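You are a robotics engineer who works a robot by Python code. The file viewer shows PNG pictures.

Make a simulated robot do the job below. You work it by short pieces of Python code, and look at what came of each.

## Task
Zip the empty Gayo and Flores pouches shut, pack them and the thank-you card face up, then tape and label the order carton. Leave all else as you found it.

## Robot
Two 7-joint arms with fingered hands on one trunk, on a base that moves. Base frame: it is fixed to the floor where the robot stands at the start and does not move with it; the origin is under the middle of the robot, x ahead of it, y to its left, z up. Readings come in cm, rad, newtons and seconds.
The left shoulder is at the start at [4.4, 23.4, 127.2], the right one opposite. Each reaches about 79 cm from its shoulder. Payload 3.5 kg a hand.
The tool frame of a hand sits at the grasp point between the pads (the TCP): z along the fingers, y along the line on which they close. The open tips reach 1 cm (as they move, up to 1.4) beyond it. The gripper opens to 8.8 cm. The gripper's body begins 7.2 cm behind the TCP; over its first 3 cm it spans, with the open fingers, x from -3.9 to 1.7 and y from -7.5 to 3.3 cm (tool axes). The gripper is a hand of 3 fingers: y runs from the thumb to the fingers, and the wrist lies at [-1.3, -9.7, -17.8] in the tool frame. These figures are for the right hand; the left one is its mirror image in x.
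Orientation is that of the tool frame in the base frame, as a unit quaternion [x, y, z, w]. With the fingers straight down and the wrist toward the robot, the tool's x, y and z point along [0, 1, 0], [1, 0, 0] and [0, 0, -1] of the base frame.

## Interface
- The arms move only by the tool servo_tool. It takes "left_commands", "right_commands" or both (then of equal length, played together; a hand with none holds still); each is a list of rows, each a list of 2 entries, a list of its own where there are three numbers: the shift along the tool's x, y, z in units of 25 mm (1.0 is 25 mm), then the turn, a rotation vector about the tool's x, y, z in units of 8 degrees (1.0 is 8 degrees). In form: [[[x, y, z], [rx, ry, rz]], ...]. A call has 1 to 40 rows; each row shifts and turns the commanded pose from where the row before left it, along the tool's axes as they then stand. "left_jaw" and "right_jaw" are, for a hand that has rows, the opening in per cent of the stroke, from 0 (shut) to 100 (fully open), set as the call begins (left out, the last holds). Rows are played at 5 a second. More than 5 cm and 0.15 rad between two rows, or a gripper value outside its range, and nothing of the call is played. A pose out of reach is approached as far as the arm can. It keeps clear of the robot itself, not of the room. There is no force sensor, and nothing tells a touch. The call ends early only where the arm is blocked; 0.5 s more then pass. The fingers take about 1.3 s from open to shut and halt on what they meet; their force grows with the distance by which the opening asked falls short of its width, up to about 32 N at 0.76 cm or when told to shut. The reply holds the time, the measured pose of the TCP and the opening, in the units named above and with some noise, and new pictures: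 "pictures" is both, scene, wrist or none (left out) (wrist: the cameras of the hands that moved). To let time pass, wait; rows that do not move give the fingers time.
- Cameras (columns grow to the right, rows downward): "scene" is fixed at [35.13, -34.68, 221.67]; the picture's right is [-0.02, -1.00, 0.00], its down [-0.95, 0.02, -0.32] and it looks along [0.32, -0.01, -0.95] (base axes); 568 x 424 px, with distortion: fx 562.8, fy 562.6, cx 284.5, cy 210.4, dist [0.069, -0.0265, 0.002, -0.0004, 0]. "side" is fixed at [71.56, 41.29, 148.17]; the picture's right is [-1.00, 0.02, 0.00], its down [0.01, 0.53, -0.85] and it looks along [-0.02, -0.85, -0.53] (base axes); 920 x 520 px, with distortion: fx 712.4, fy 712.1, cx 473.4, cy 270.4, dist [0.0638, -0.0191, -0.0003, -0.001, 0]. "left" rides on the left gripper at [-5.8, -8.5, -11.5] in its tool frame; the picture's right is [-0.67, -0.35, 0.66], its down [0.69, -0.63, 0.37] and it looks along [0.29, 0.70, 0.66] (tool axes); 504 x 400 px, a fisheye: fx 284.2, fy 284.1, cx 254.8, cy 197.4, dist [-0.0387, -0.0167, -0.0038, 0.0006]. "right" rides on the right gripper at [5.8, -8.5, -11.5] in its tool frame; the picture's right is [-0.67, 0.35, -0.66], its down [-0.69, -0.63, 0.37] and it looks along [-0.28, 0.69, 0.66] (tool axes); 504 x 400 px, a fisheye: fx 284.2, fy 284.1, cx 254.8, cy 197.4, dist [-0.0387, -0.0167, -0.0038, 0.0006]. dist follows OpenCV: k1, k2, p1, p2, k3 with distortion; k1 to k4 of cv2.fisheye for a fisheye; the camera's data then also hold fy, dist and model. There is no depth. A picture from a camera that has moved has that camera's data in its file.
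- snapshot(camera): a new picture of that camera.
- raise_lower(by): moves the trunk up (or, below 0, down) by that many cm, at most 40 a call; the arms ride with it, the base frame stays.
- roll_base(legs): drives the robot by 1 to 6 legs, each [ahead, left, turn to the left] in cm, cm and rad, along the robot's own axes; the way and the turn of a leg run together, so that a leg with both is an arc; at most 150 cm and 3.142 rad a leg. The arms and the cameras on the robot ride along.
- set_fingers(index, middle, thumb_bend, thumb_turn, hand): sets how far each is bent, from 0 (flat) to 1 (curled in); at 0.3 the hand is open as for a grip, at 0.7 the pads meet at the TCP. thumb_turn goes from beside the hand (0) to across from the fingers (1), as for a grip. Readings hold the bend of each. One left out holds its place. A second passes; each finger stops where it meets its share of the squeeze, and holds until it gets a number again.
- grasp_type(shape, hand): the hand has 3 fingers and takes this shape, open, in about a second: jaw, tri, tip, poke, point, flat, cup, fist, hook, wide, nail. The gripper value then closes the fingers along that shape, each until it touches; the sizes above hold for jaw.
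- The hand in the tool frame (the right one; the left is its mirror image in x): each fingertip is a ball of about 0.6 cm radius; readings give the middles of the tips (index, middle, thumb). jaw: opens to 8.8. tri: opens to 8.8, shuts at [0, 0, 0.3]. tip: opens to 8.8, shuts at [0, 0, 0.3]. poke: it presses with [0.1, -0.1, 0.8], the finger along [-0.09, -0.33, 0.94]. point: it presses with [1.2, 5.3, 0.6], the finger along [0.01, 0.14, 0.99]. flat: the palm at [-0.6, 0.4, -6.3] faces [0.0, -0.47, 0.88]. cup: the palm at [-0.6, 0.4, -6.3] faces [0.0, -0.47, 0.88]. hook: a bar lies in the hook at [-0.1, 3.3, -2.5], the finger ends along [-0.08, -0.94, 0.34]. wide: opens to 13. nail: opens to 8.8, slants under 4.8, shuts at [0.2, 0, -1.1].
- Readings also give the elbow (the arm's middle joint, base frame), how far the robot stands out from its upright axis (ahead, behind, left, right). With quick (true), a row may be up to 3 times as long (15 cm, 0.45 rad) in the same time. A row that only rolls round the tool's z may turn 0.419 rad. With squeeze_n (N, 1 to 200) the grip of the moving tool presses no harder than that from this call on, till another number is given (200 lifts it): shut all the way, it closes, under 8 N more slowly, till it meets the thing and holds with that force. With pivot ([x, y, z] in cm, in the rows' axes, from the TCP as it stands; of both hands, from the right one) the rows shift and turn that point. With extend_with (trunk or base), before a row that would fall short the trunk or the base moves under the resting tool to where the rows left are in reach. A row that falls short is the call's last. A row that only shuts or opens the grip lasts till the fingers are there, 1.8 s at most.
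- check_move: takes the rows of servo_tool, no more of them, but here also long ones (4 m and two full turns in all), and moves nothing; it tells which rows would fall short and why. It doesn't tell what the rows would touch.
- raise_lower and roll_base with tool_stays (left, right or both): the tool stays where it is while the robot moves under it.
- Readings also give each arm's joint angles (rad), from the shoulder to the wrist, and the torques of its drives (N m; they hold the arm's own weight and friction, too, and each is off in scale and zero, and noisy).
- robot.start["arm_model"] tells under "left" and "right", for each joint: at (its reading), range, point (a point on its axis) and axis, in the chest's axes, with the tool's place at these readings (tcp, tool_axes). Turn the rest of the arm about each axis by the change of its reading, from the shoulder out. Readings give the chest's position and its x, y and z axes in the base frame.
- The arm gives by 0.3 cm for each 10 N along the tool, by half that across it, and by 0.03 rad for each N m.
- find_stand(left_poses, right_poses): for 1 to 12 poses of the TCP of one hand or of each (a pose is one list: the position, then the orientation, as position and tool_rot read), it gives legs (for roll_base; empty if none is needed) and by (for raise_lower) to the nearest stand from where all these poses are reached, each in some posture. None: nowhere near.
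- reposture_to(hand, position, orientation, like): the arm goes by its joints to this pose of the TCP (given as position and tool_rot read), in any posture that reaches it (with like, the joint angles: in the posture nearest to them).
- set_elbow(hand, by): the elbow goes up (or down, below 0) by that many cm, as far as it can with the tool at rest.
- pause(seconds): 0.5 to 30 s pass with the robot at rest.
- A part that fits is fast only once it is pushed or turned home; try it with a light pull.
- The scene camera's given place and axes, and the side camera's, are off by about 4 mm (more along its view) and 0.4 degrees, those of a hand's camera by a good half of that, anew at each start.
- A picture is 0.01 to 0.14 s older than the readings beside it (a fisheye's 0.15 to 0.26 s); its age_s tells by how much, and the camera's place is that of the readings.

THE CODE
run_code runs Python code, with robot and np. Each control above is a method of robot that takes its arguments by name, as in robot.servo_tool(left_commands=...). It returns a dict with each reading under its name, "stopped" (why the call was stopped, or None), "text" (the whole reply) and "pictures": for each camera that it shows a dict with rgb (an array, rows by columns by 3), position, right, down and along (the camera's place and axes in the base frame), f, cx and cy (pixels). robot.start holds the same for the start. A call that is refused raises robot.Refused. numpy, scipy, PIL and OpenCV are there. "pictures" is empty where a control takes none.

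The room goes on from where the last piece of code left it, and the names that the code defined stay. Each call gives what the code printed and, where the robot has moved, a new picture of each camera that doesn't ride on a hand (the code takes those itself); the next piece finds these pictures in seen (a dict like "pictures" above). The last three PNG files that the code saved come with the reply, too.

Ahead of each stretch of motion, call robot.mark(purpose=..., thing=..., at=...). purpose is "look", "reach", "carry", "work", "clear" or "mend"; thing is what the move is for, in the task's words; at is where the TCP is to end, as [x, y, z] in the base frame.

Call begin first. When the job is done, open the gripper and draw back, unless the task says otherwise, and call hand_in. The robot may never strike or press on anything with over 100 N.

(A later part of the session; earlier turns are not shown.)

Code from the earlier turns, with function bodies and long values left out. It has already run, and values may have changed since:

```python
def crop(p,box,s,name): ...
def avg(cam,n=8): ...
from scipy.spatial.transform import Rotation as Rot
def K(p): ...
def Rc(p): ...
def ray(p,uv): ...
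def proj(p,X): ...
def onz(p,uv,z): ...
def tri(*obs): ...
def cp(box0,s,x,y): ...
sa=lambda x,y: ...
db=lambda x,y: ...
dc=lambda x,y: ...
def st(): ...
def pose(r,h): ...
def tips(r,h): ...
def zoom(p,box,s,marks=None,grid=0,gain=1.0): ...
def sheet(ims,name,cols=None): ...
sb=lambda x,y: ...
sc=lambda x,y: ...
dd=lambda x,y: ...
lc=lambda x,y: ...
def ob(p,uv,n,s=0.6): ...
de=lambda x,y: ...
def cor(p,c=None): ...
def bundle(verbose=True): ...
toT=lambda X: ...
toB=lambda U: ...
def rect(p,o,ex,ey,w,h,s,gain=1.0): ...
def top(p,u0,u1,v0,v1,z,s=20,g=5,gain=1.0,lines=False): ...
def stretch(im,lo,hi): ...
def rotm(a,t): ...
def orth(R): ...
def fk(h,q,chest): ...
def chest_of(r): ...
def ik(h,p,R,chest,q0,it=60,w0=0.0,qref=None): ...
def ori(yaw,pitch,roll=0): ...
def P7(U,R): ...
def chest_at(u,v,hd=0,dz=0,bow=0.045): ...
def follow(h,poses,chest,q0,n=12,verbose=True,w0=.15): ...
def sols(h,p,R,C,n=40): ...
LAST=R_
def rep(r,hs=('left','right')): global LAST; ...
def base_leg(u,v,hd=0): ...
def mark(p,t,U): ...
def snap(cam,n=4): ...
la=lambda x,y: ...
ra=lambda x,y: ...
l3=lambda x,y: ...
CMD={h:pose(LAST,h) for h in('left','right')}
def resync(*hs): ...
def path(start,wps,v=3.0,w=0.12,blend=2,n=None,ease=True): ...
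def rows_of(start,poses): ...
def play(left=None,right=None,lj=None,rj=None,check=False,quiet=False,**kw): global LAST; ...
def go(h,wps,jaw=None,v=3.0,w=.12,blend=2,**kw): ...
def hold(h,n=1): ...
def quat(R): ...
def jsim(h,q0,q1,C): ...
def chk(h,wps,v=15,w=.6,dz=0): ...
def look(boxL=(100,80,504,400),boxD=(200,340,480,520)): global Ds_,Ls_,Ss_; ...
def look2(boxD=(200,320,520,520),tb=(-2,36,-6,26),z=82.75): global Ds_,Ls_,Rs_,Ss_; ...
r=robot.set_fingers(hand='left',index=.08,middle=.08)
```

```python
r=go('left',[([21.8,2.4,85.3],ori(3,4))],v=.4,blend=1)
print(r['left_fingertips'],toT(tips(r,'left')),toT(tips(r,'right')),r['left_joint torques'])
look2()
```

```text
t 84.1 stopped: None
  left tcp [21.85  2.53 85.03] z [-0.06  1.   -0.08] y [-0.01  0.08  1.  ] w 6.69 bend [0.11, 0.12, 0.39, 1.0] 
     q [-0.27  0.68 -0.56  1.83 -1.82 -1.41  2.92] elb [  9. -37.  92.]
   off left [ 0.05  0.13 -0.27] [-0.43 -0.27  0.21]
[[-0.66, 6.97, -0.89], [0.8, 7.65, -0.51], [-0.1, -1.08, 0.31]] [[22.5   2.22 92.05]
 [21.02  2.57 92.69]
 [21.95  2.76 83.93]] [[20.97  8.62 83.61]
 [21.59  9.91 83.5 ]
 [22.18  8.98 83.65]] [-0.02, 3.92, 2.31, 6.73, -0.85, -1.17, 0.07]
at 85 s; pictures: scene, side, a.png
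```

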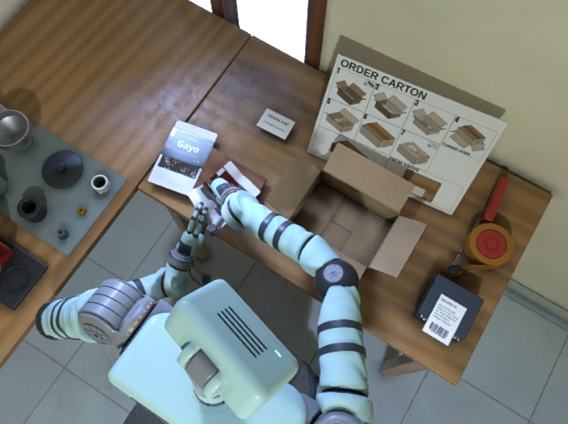

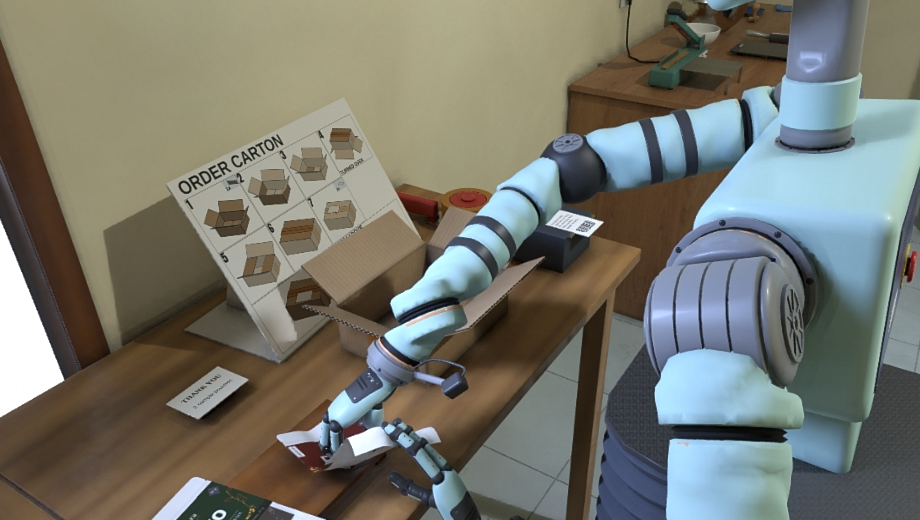

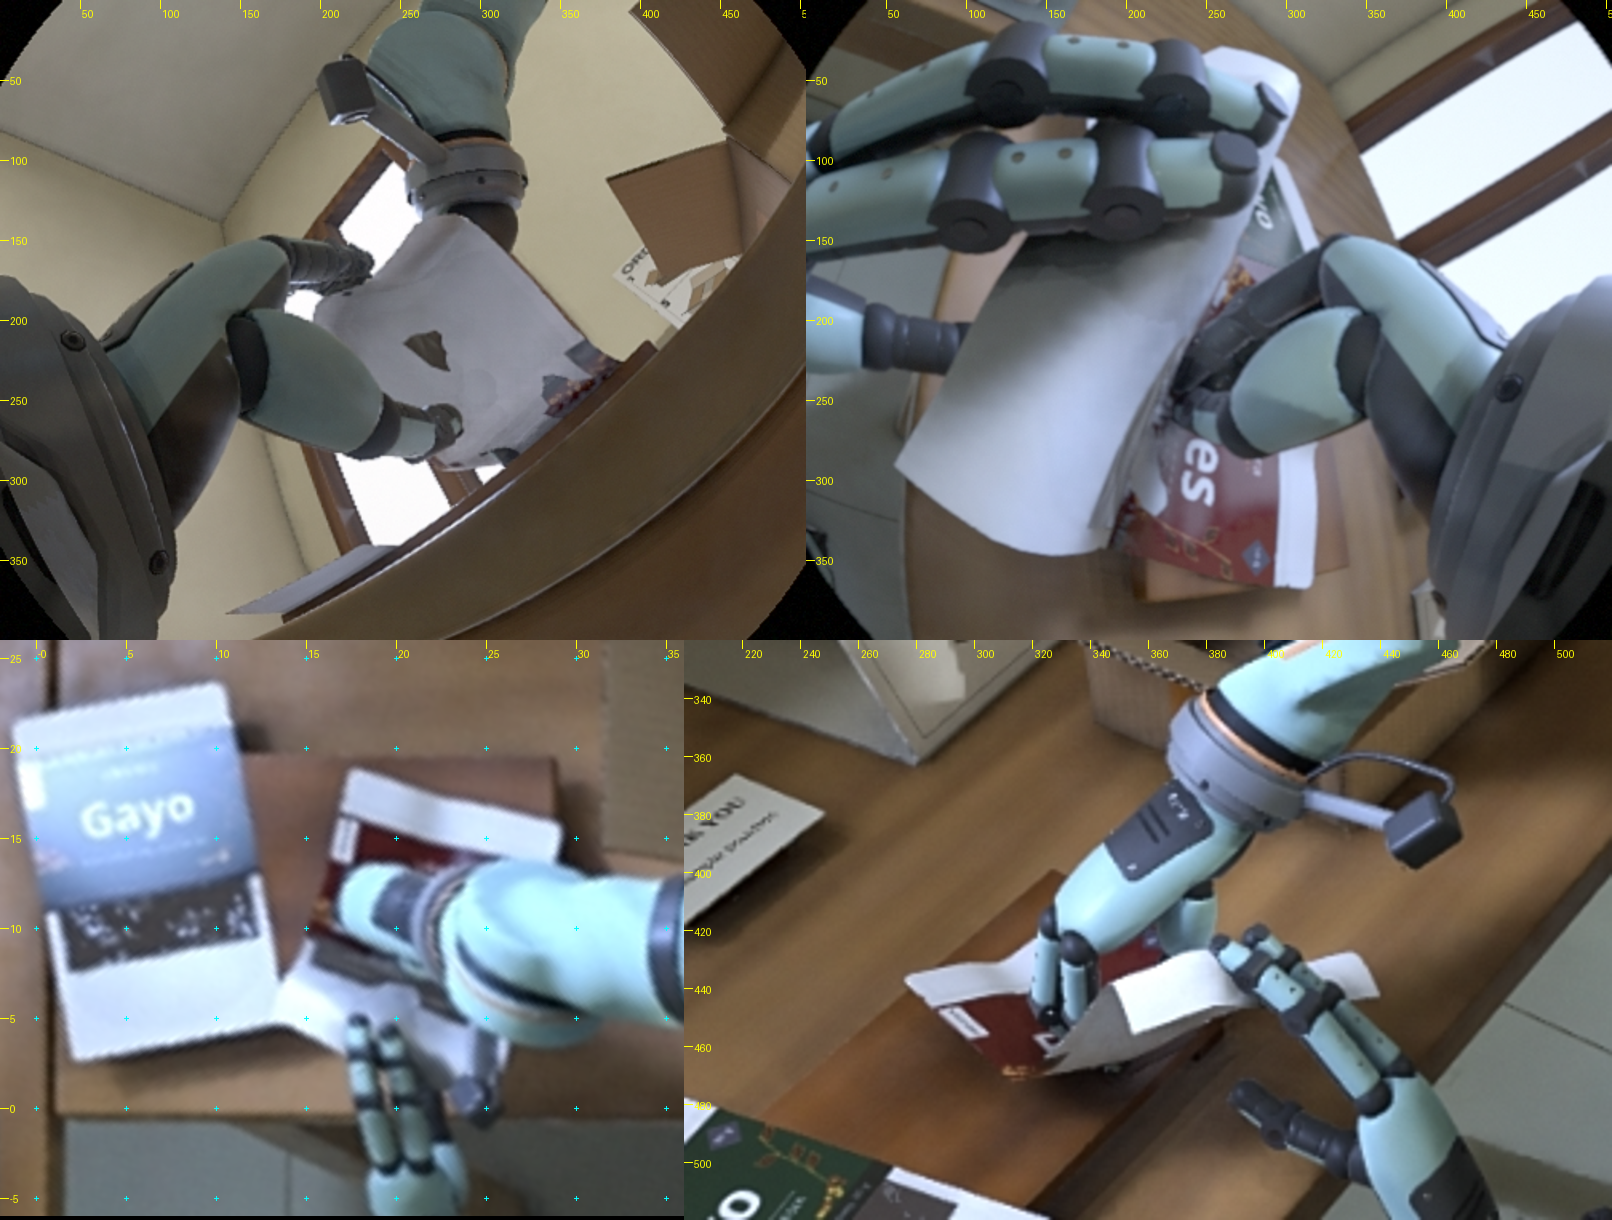

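```python
r=go('left',[([21.8,1.6,86.6],ori(3,3))],v=.4,blend=1)
print(r['left_fingertips'],toT(tips(r,'left')),toT(tips(r,'right')),r['left_joint torques'])
look2()
```

```text
t 88.6 stopped: None
  left tcp [21.86  1.86 86.3 ] z [-0.05  1.   -0.07] y [-0.01  0.07  1.  ] w 6.62 bend [0.12, 0.14, 0.68, 1.0] 
     q [-0.3   0.69 -0.55  1.89 -1.82 -1.4   2.9 ] elb [  8. -38.  92.]
   off left [ 0.06  0.26 -0.3 ] [-1.06 -0.33 -0.01]
[[-0.64, 6.81, -0.85], [0.75, 7.21, -0.35], [-0.1, -1.08, 0.31]] [[22.48  1.53 93.16]
 [21.07  1.98 93.51]
 [21.95  2.1  85.2 ]] [[20.97  8.59 83.71]
 [21.59  9.86 83.51]
 [22.18  8.93 83.66]] [0.27, 3.23, 2.46, 7.63, -1.22, -1.62, 0.14]
at 89 s; pictures: scene, side, a.png
```

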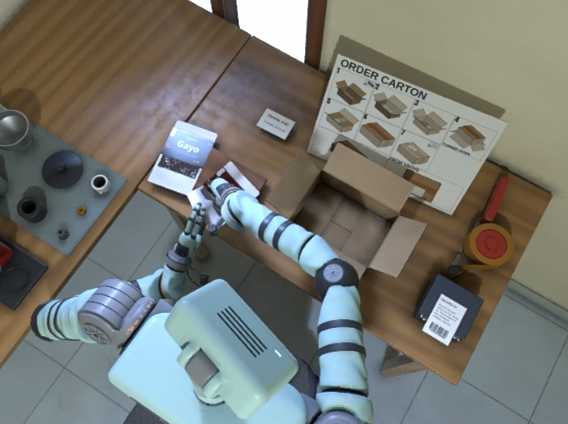

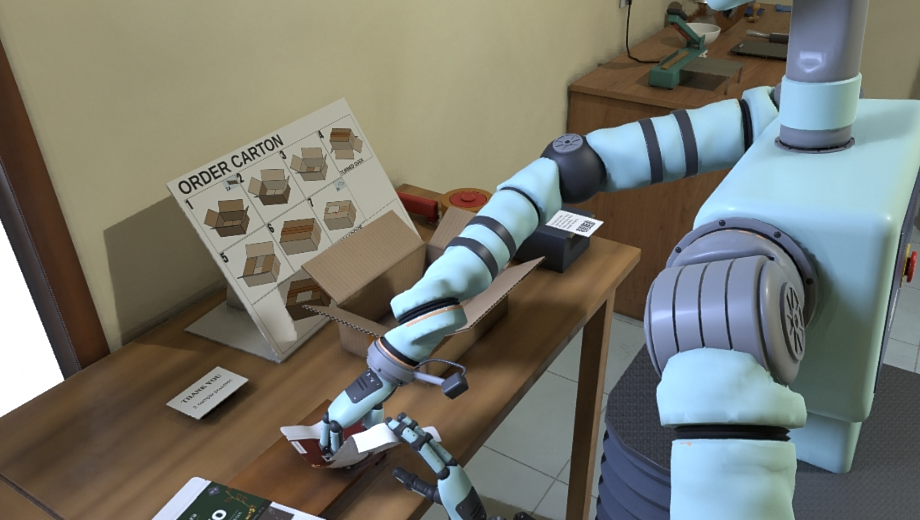

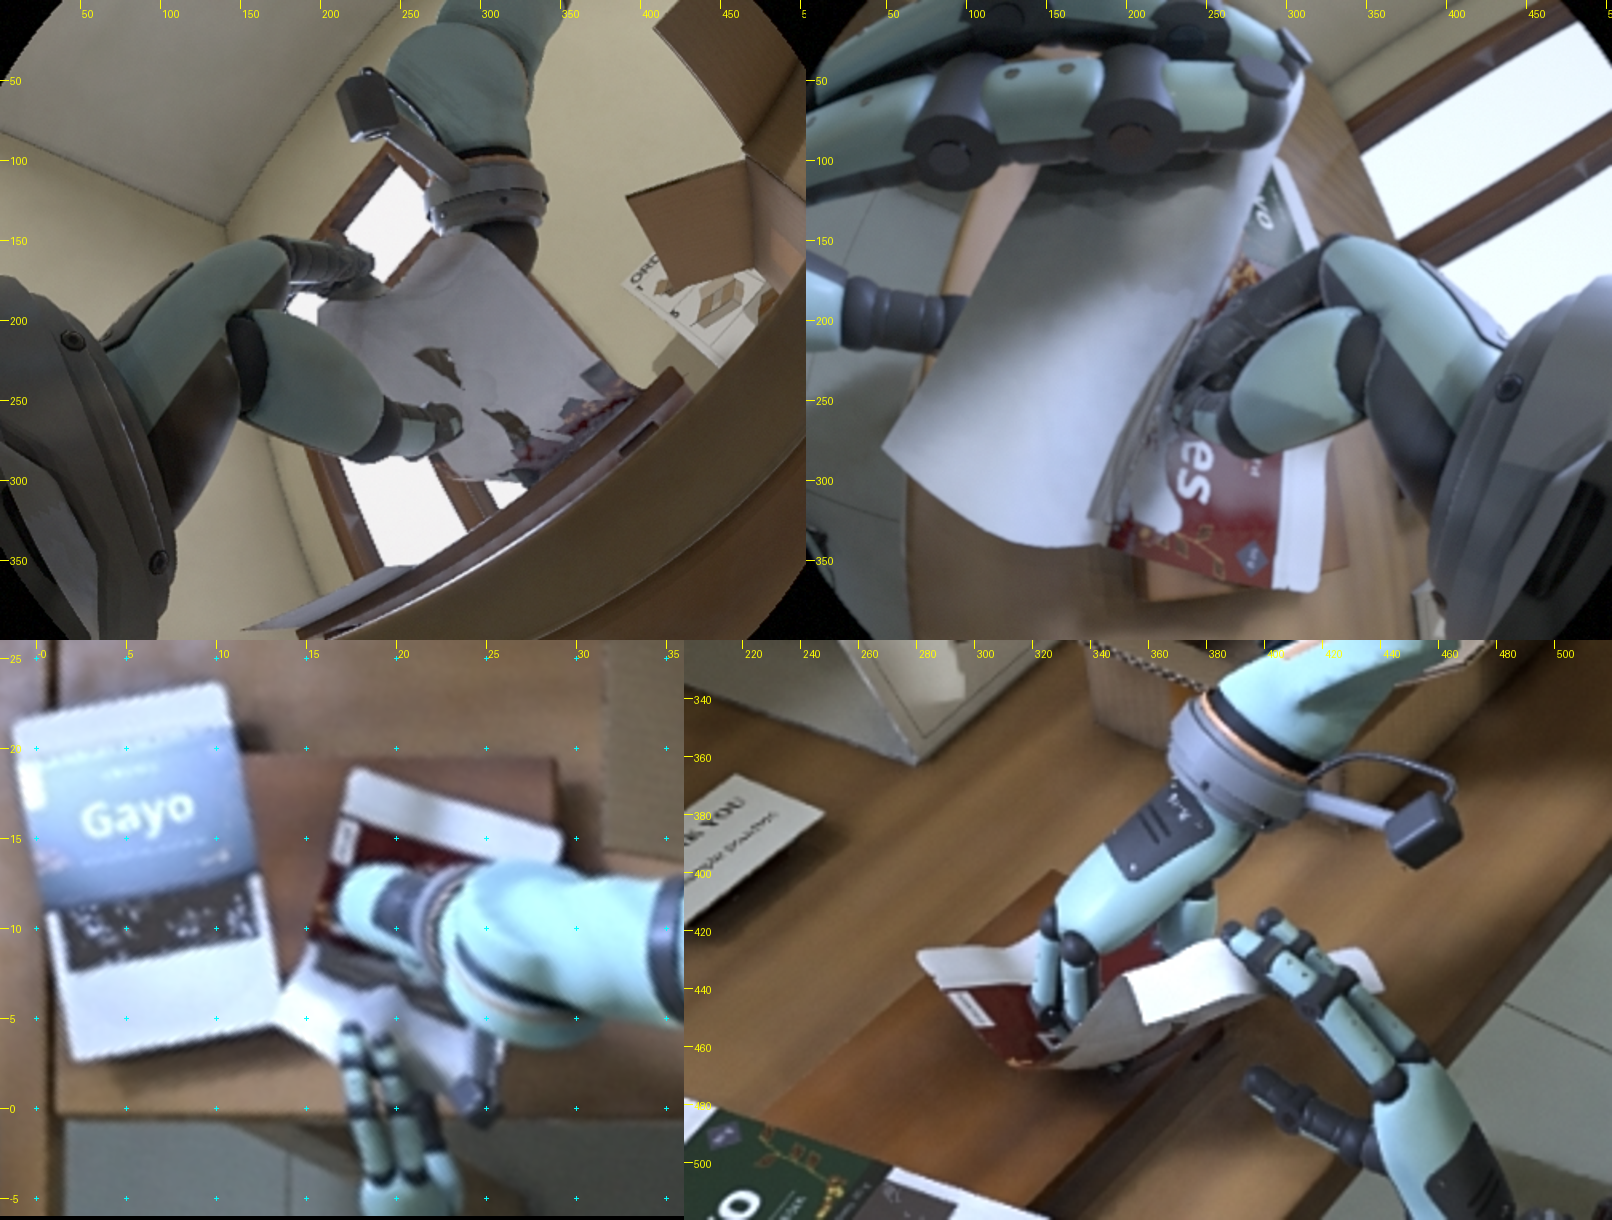

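```python
pl=path(CMD['left'],[(toB([21.8,1.2,87.7]),ori(3,2))],.4,.05,1); pl+=[pl[-1]]*5
r=play(left=pl)
print(r['left_fingertips'],toT(tips(r,'left')),toT(tips(r,'right')),r['left_joint torques'])
look2()
```

```text
t 93.5 stopped: None
  left tcp [21.73  1.38 87.27] z [-0.05  1.   -0.06] y [-0.01  0.06  1.  ] w 6.57 bend [0.12, 0.16, 0.67, 1.0] 
     q [-0.32  0.71 -0.54  1.92 -1.82 -1.41  2.9 ] elb [  8. -38.  93.]
   off left [-0.07  0.18 -0.43] [-1.23 -0.53 -0.08]
[[-0.64, 6.81, -0.85], [0.85, 7.02, -0.17], [-0.1, -1.08, 0.31]] [[22.34  0.95 94.12]
 [20.81  1.57 94.28]
 [21.83  1.64 86.17]] [[20.82  8.38 83.66]
 [21.58  9.66 83.56]
 [21.91  8.33 83.67]] [0.47, 4.0, 3.0, 8.28, -1.32, -1.8, 0.11]
at 95 s; pictures: scene, side, a.png
```

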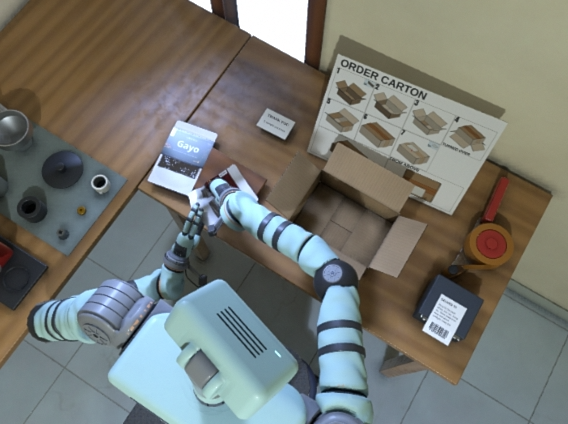

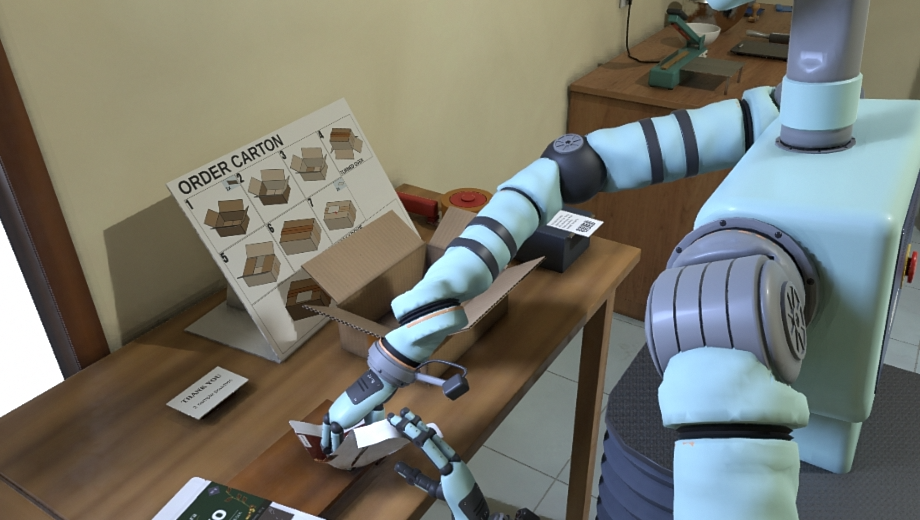

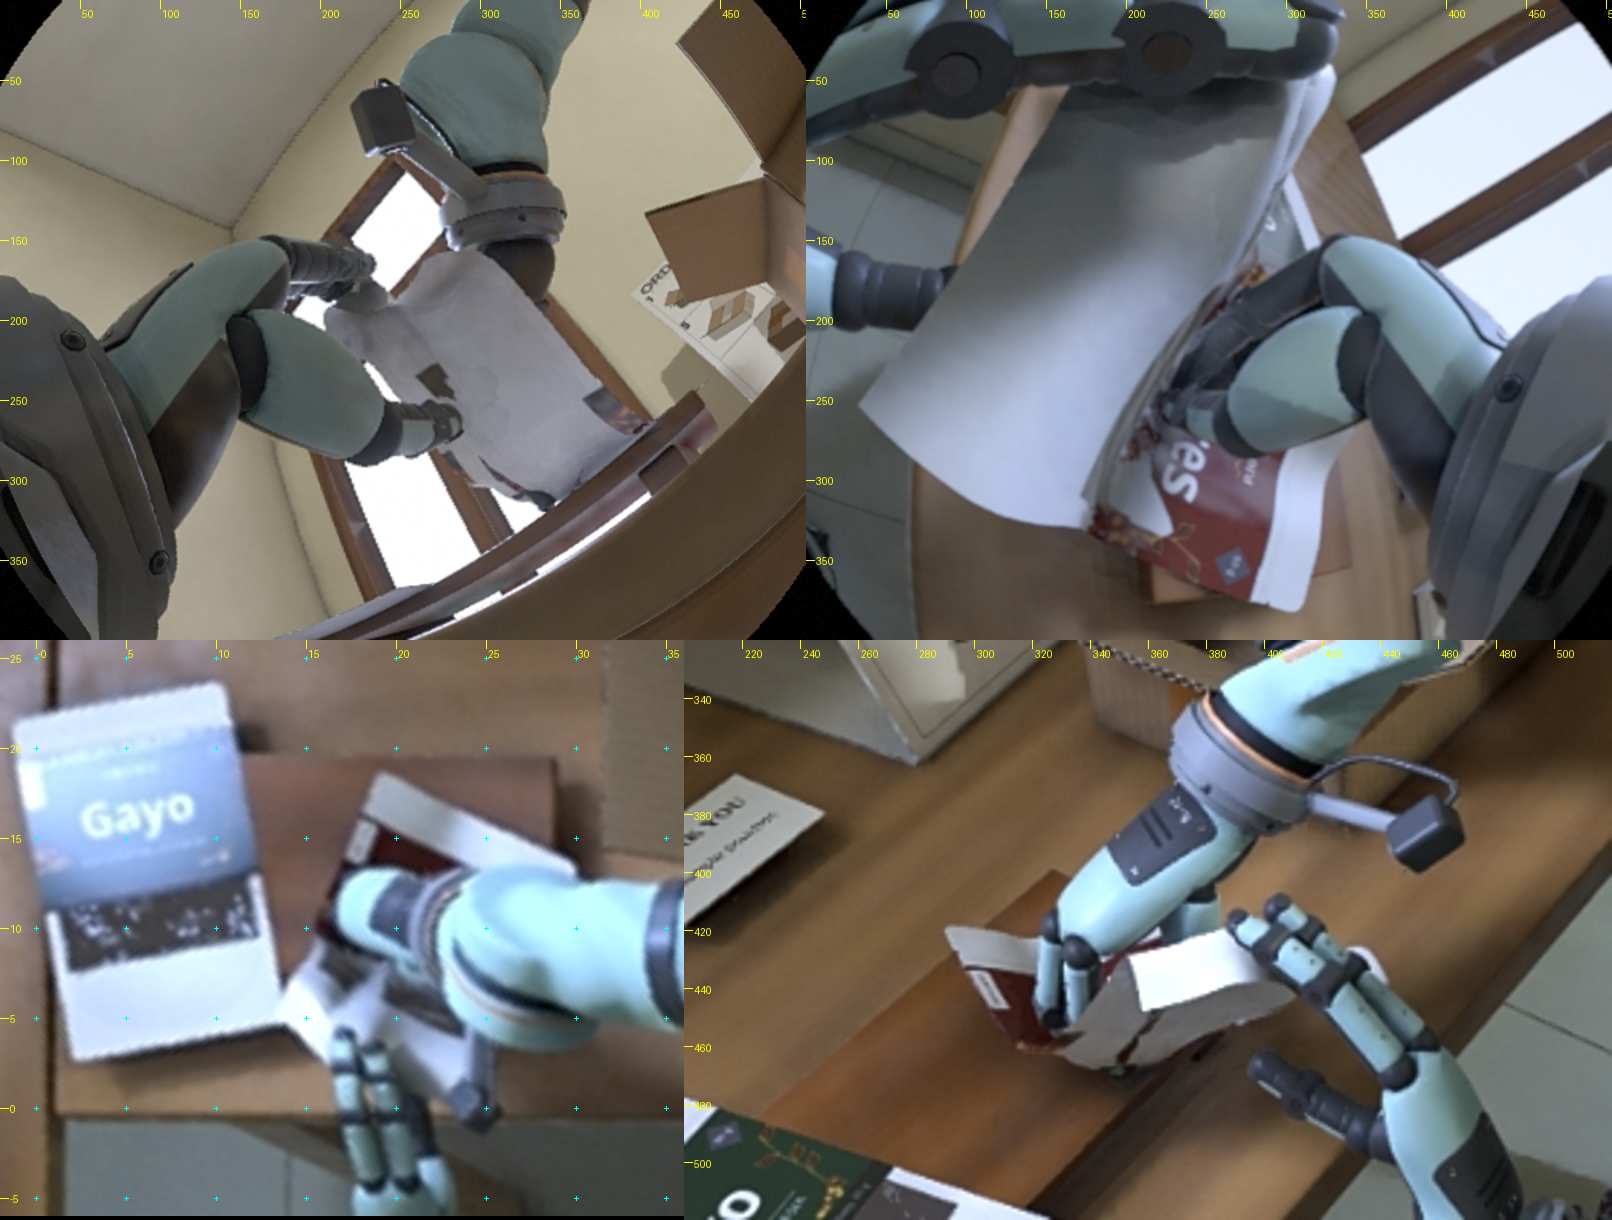

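```python
sheet([zoom(Rs_,(170,190,330,340),5,proj(cor(Rs_),tips(LAST,'right')),20,1.6),zoom(Ls_,(170,130,330,280),5,proj(cor(Ls_),tips(LAST,'left')),20,1.6),zoom(Ds_,(280,395,450,485),9,None,20,1.4)],'a.png',2)
print(LAST['right_bend'],LAST['right_fingertips'],LAST['right_width'],LAST['right_joint torques'],toT(LAST['right_position']))
```

```text
[0.71, 0.7, 0.73, 1.0] [[0.49, 0.61, 0.17], [-0.99, 0.58, 0.27], [0.0, -0.36, 0.08]] 0.22 [7.35, 4.31, 0.11, -1.82, -0.27, 0.96, -0.22] [21.61  8.5  83.78]
at 95 s; pictures: a.png
```

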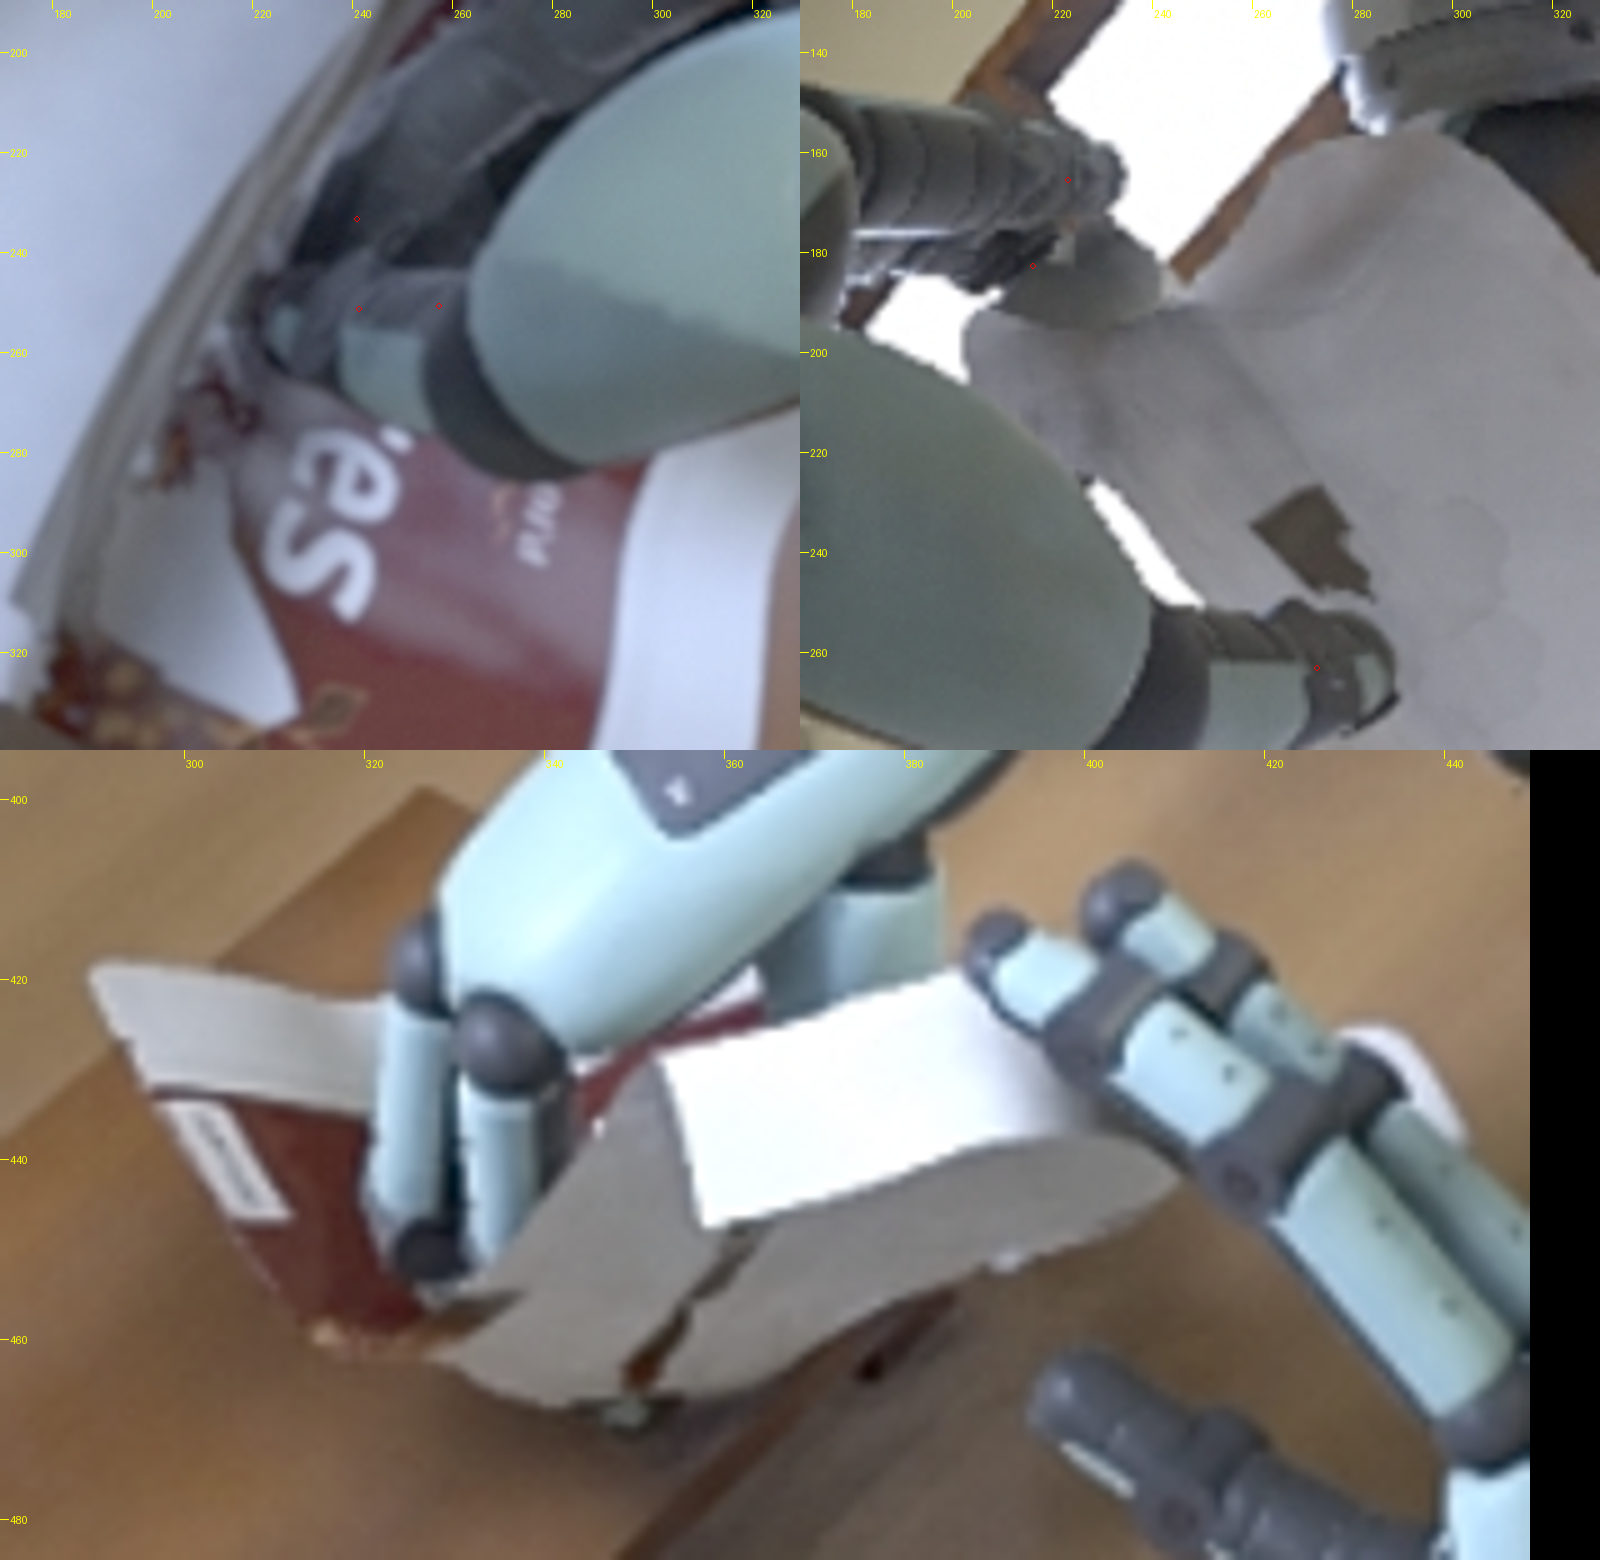

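```python
U=toT(CMD['left'][0])
for i in range(4):
    U=U+np.array([0,-.5,.75])
    r=go('left',[(U,ori(3,2))],v=.45,blend=0,quiet=True)
    print(toT(r['left_position']),r['left_fingertips'][1],r['left_joint torques'],r['right_fingertips'])
    if r['left_fingertips'][1][1]>7.45 or r['left_joint torques'][3]>13: break
look2()
```

```text
[21.74  0.9  88.13] [0.73, 6.88, -0.06] [0.38, 4.24, 2.89, 8.6, -1.54, -1.93, 0.12] [[0.54, 0.59, 0.32], [-0.85, 0.59, 0.47], [0.02, -0.45, 0.13]]
[21.73  0.11 88.85] [0.95, 7.99, -0.81] [-1.21, 4.01, 1.6, 4.57, -0.19, -0.39, 0.07] [[0.55, 0.72, 0.29], [-0.93, 0.47, 0.27], [-0.05, -0.25, 0.16]]
at 100 s; pictures: scene, side, a.png
```

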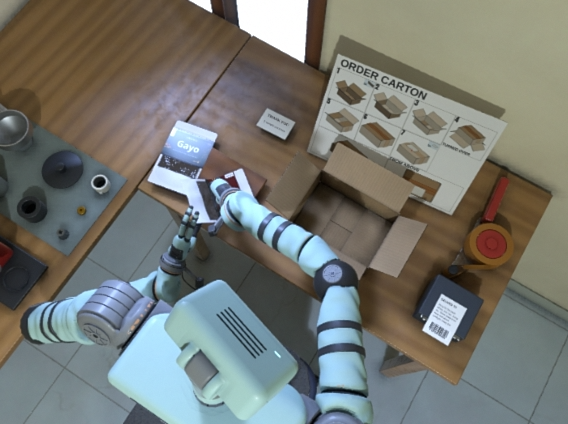

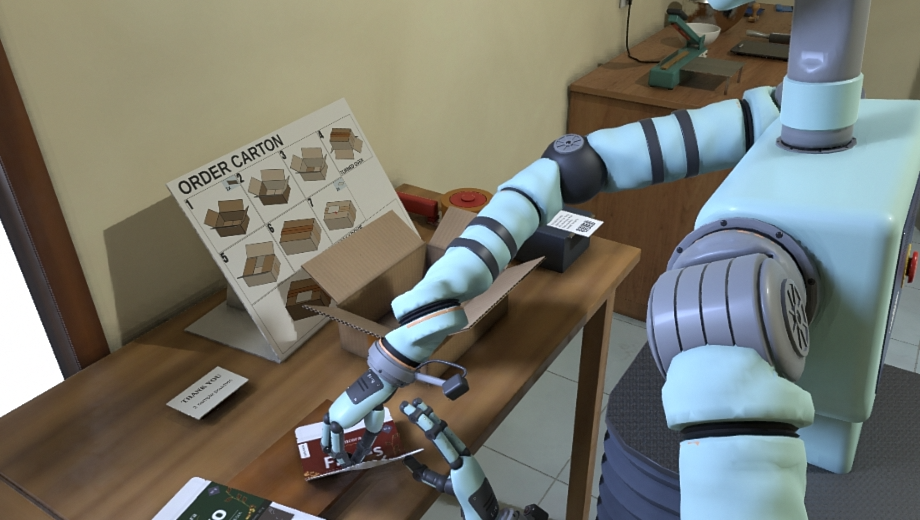

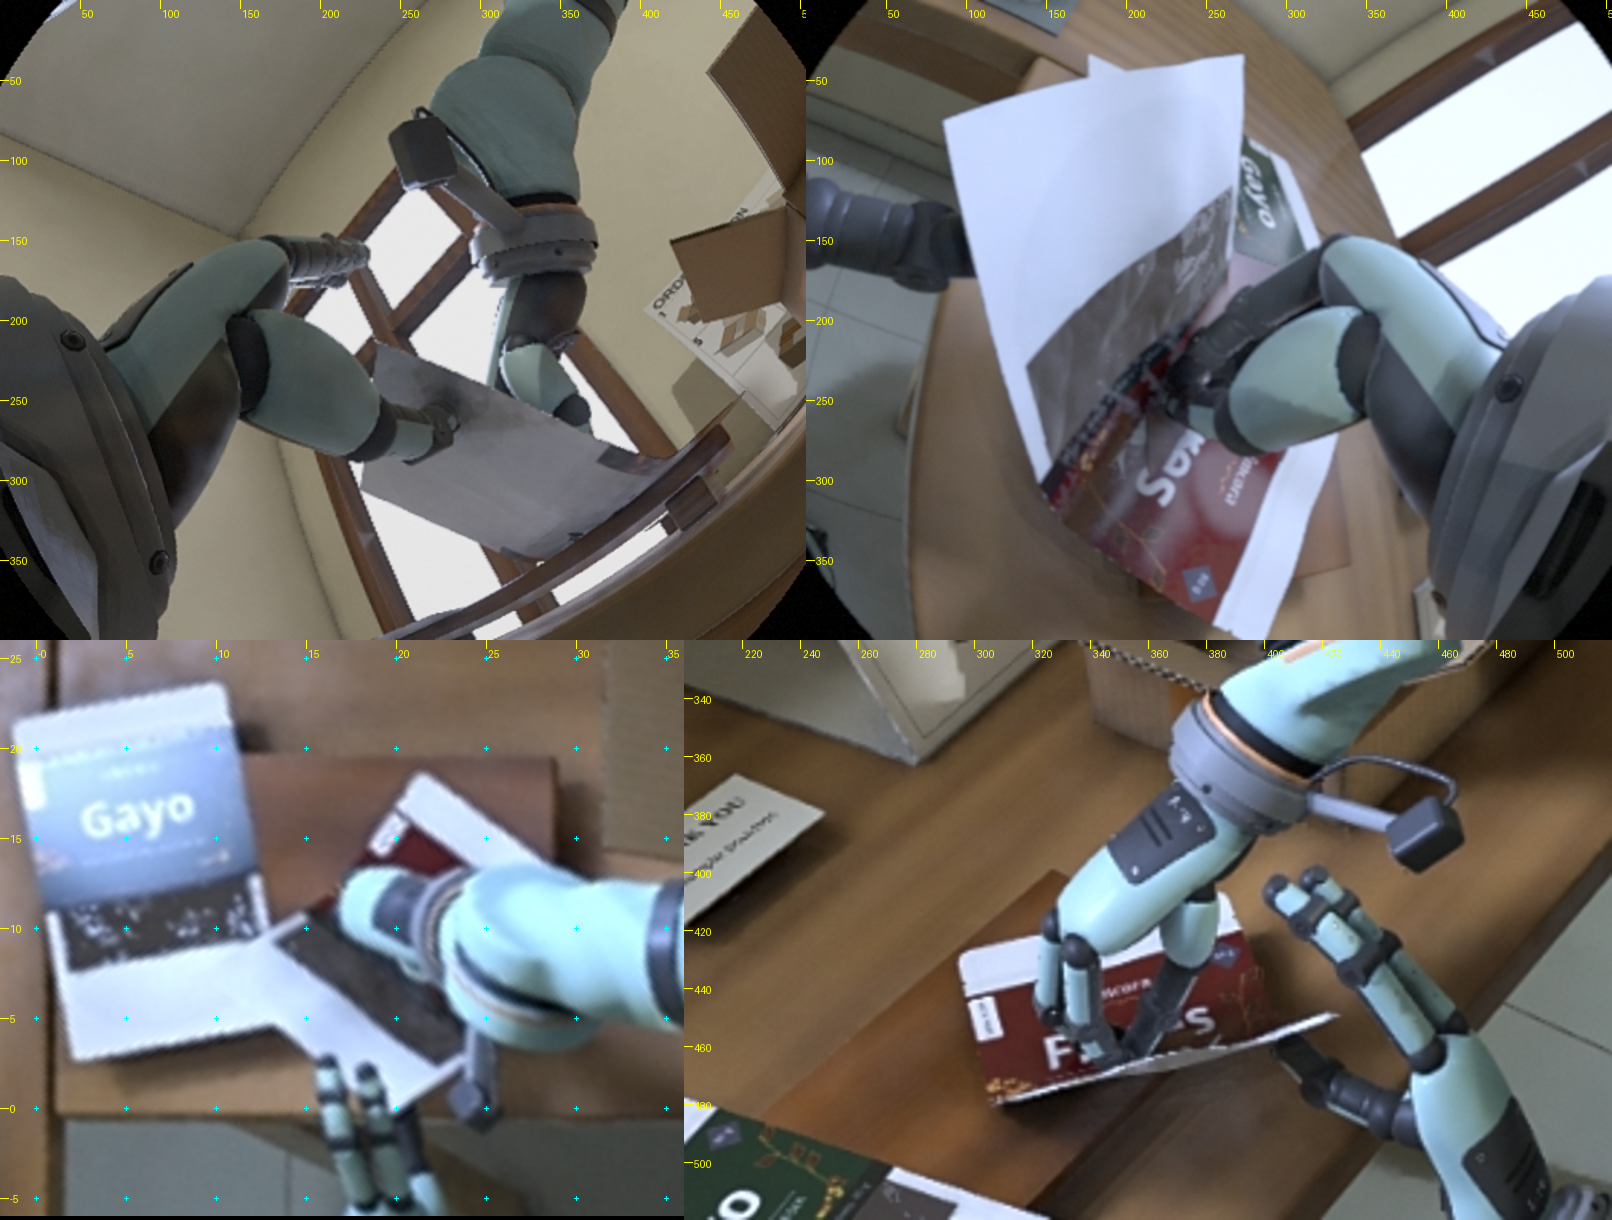

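```python
wr=[([21.8,9.2,83.85],ori(62,85),.5),([21.6,11.5,84.0],ori(88,84),.6)]
chk('right',wr)
mark('mend','Flores pouch',[21.6,11.5,84.0])
r=go('left',[([19,-7,88],ori(0,10))],v=1.8)
r=go('right',wr,w=.07,blend=1)
print(r['right_fingertips'],toT(tips(r,'right')))
look2()
```

```text
right wp rows [1, 2] : right hand would fall short: row 2 (row 2: joint 7 at its end (1 is at the shoulder); short by 1.5 cm and 0.297 rad; the last pose is in reach with the trunk moved by -10.0 cm; with extend_with the robot looks for a place from which the rows are in reach)
t 102.0 stopped: None
  left tcp [18.97 -6.92 87.77] z [ 0.    0.98 -0.17] y [-0.    0.17  0.98] w 6.92 bend [0.08, 0.08, 0.4, 1.0] 
     q [-0.61  0.88 -0.5   2.07 -1.81 -1.47  3.01] elb [  5. -44. 100.]
   off left [-0.03  0.08 -0.23] [-0.02 -0.31 -0.13]
t 103.4 stopped: None
  right tcp [21.63 10.14 83.87] z [-0.08  0.03 -1.  ] y [-0.94  0.32  0.09] w 0.19 bend [0.7, 0.71, 0.72, 1.0] 
     q [ 1.72 -0.14 -1.74  0.91 -1.71  0.5  -3.  ] elb [ 58.  -1. 112.]
   off right [ 0.03 -1.36 -0.13] [ -0.31  -1.04 -16.9 ]
[[0.55, 0.72, 0.29], [-0.9, 0.5, 0.27], [0.05, -0.42, 0.22]] [[20.75  9.86 83.64]
 [21.43 11.16 83.64]
 [21.99  9.97 83.61]]
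at 104 s; pictures: scene, side, a.png
```

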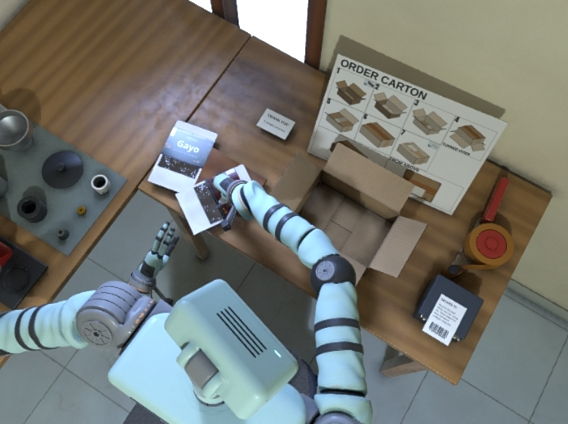

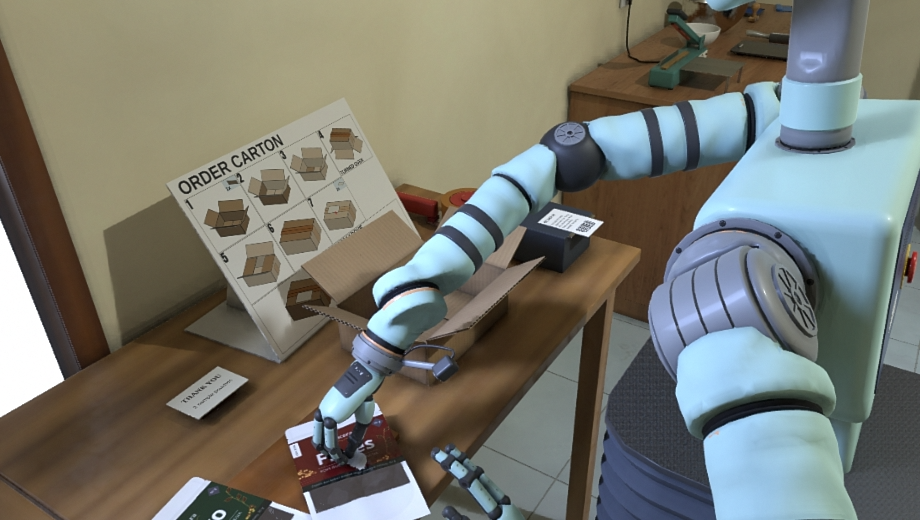

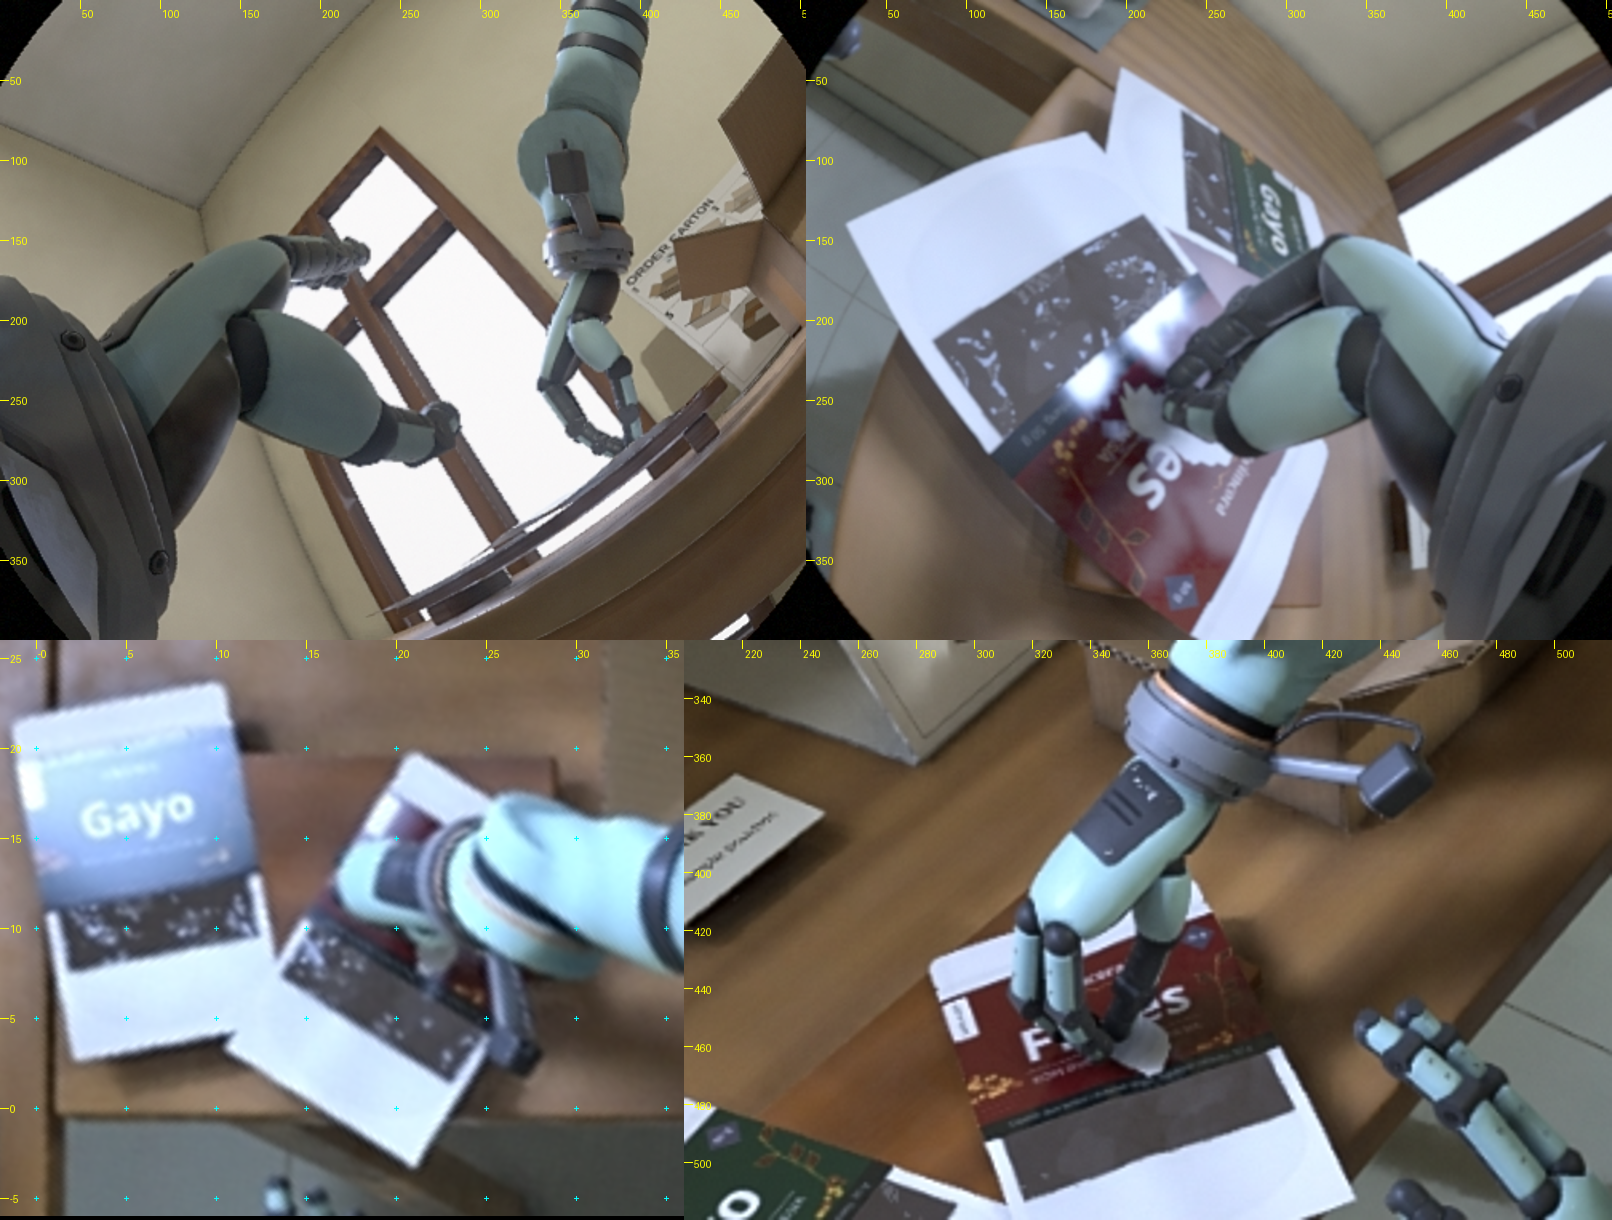

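```python
resync('right')
_play=play
def play(left=None,right=None,force=False,**kw):
    ps={h:list(x) for h,x in(('left',left),('right',right)) if x is not None}
    if not force and 'extend_with' not in kw and any(np.linalg.norm(x[-1][0]-CMD[h][0])>1e-6 or len(x)>6 or np.abs(x[-1][1]-CMD[h][1]).max()>1e-6 for h,x in ps.items()):
        t=_play(left=left,right=right,check=True)
        if 'fall short' in t: raise RuntimeError(t)
    r=_play(left=left,right=right,**kw)
    for h in ps:
        p,R=pose(r,h)
        if np.linalg.norm(p-CMD[h][0])>1.2 or Rot.from_matrix(R.T@CMD[h][1]).magnitude()>.08: print('!! FELL SHORT',h,r['text'][:300]); resync(h)
    return r
U=toT(CMD['right'][0])
r=go('right',[(U+[0,0,1.3],ori(68,85))],v=.7,blend=0)
print(r['right_fingertips'])
r=play(right=hold('right',5),rj=65)
print(r['right_fingertips'],toT(tips(r,'right')))
look2()
```

```text
t 104.6 stopped: None
  right tcp [21.75 10.   85.05] z [-0.09  0.04 -1.  ] y [-0.92  0.37  0.09] w 0.69 bend [0.69, 0.69, 0.67, 1.0] 
     q [ 1.74 -0.12 -1.72  0.96 -1.85  0.53 -2.82] elb [ 58.  -0. 113.]
   off right [ 0.12 -0.15 -0.12] [0.18 0.4  0.28]
[[0.53, 0.89, 0.31], [-0.97, 0.74, 0.25], [-0.04, -0.96, 0.14]]
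t 106.5 stopped: None
  right tcp [21.73 10.01 85.03] z [-0.09  0.04 -1.  ] y [-0.92  0.37  0.09] w 5.49 bend [0.45, 0.44, 0.46, 0.99] 
     q [ 1.74 -0.12 -1.72  0.96 -1.85  0.53 -2.83] elb [ 58.  -0. 113.]
   off right [ 0.1  -0.14 -0.14] [0.18 0.4  0.28]
[[0.45, 3.33, 0.26], [-0.98, 3.52, 0.31], [0.04, -3.46, 0.22]] [[18.46 10.82 85.09]
 [18.81 12.22 85.06]
 [24.9   8.7  84.48]]
at 107 s; pictures: scene, side, a.png
```

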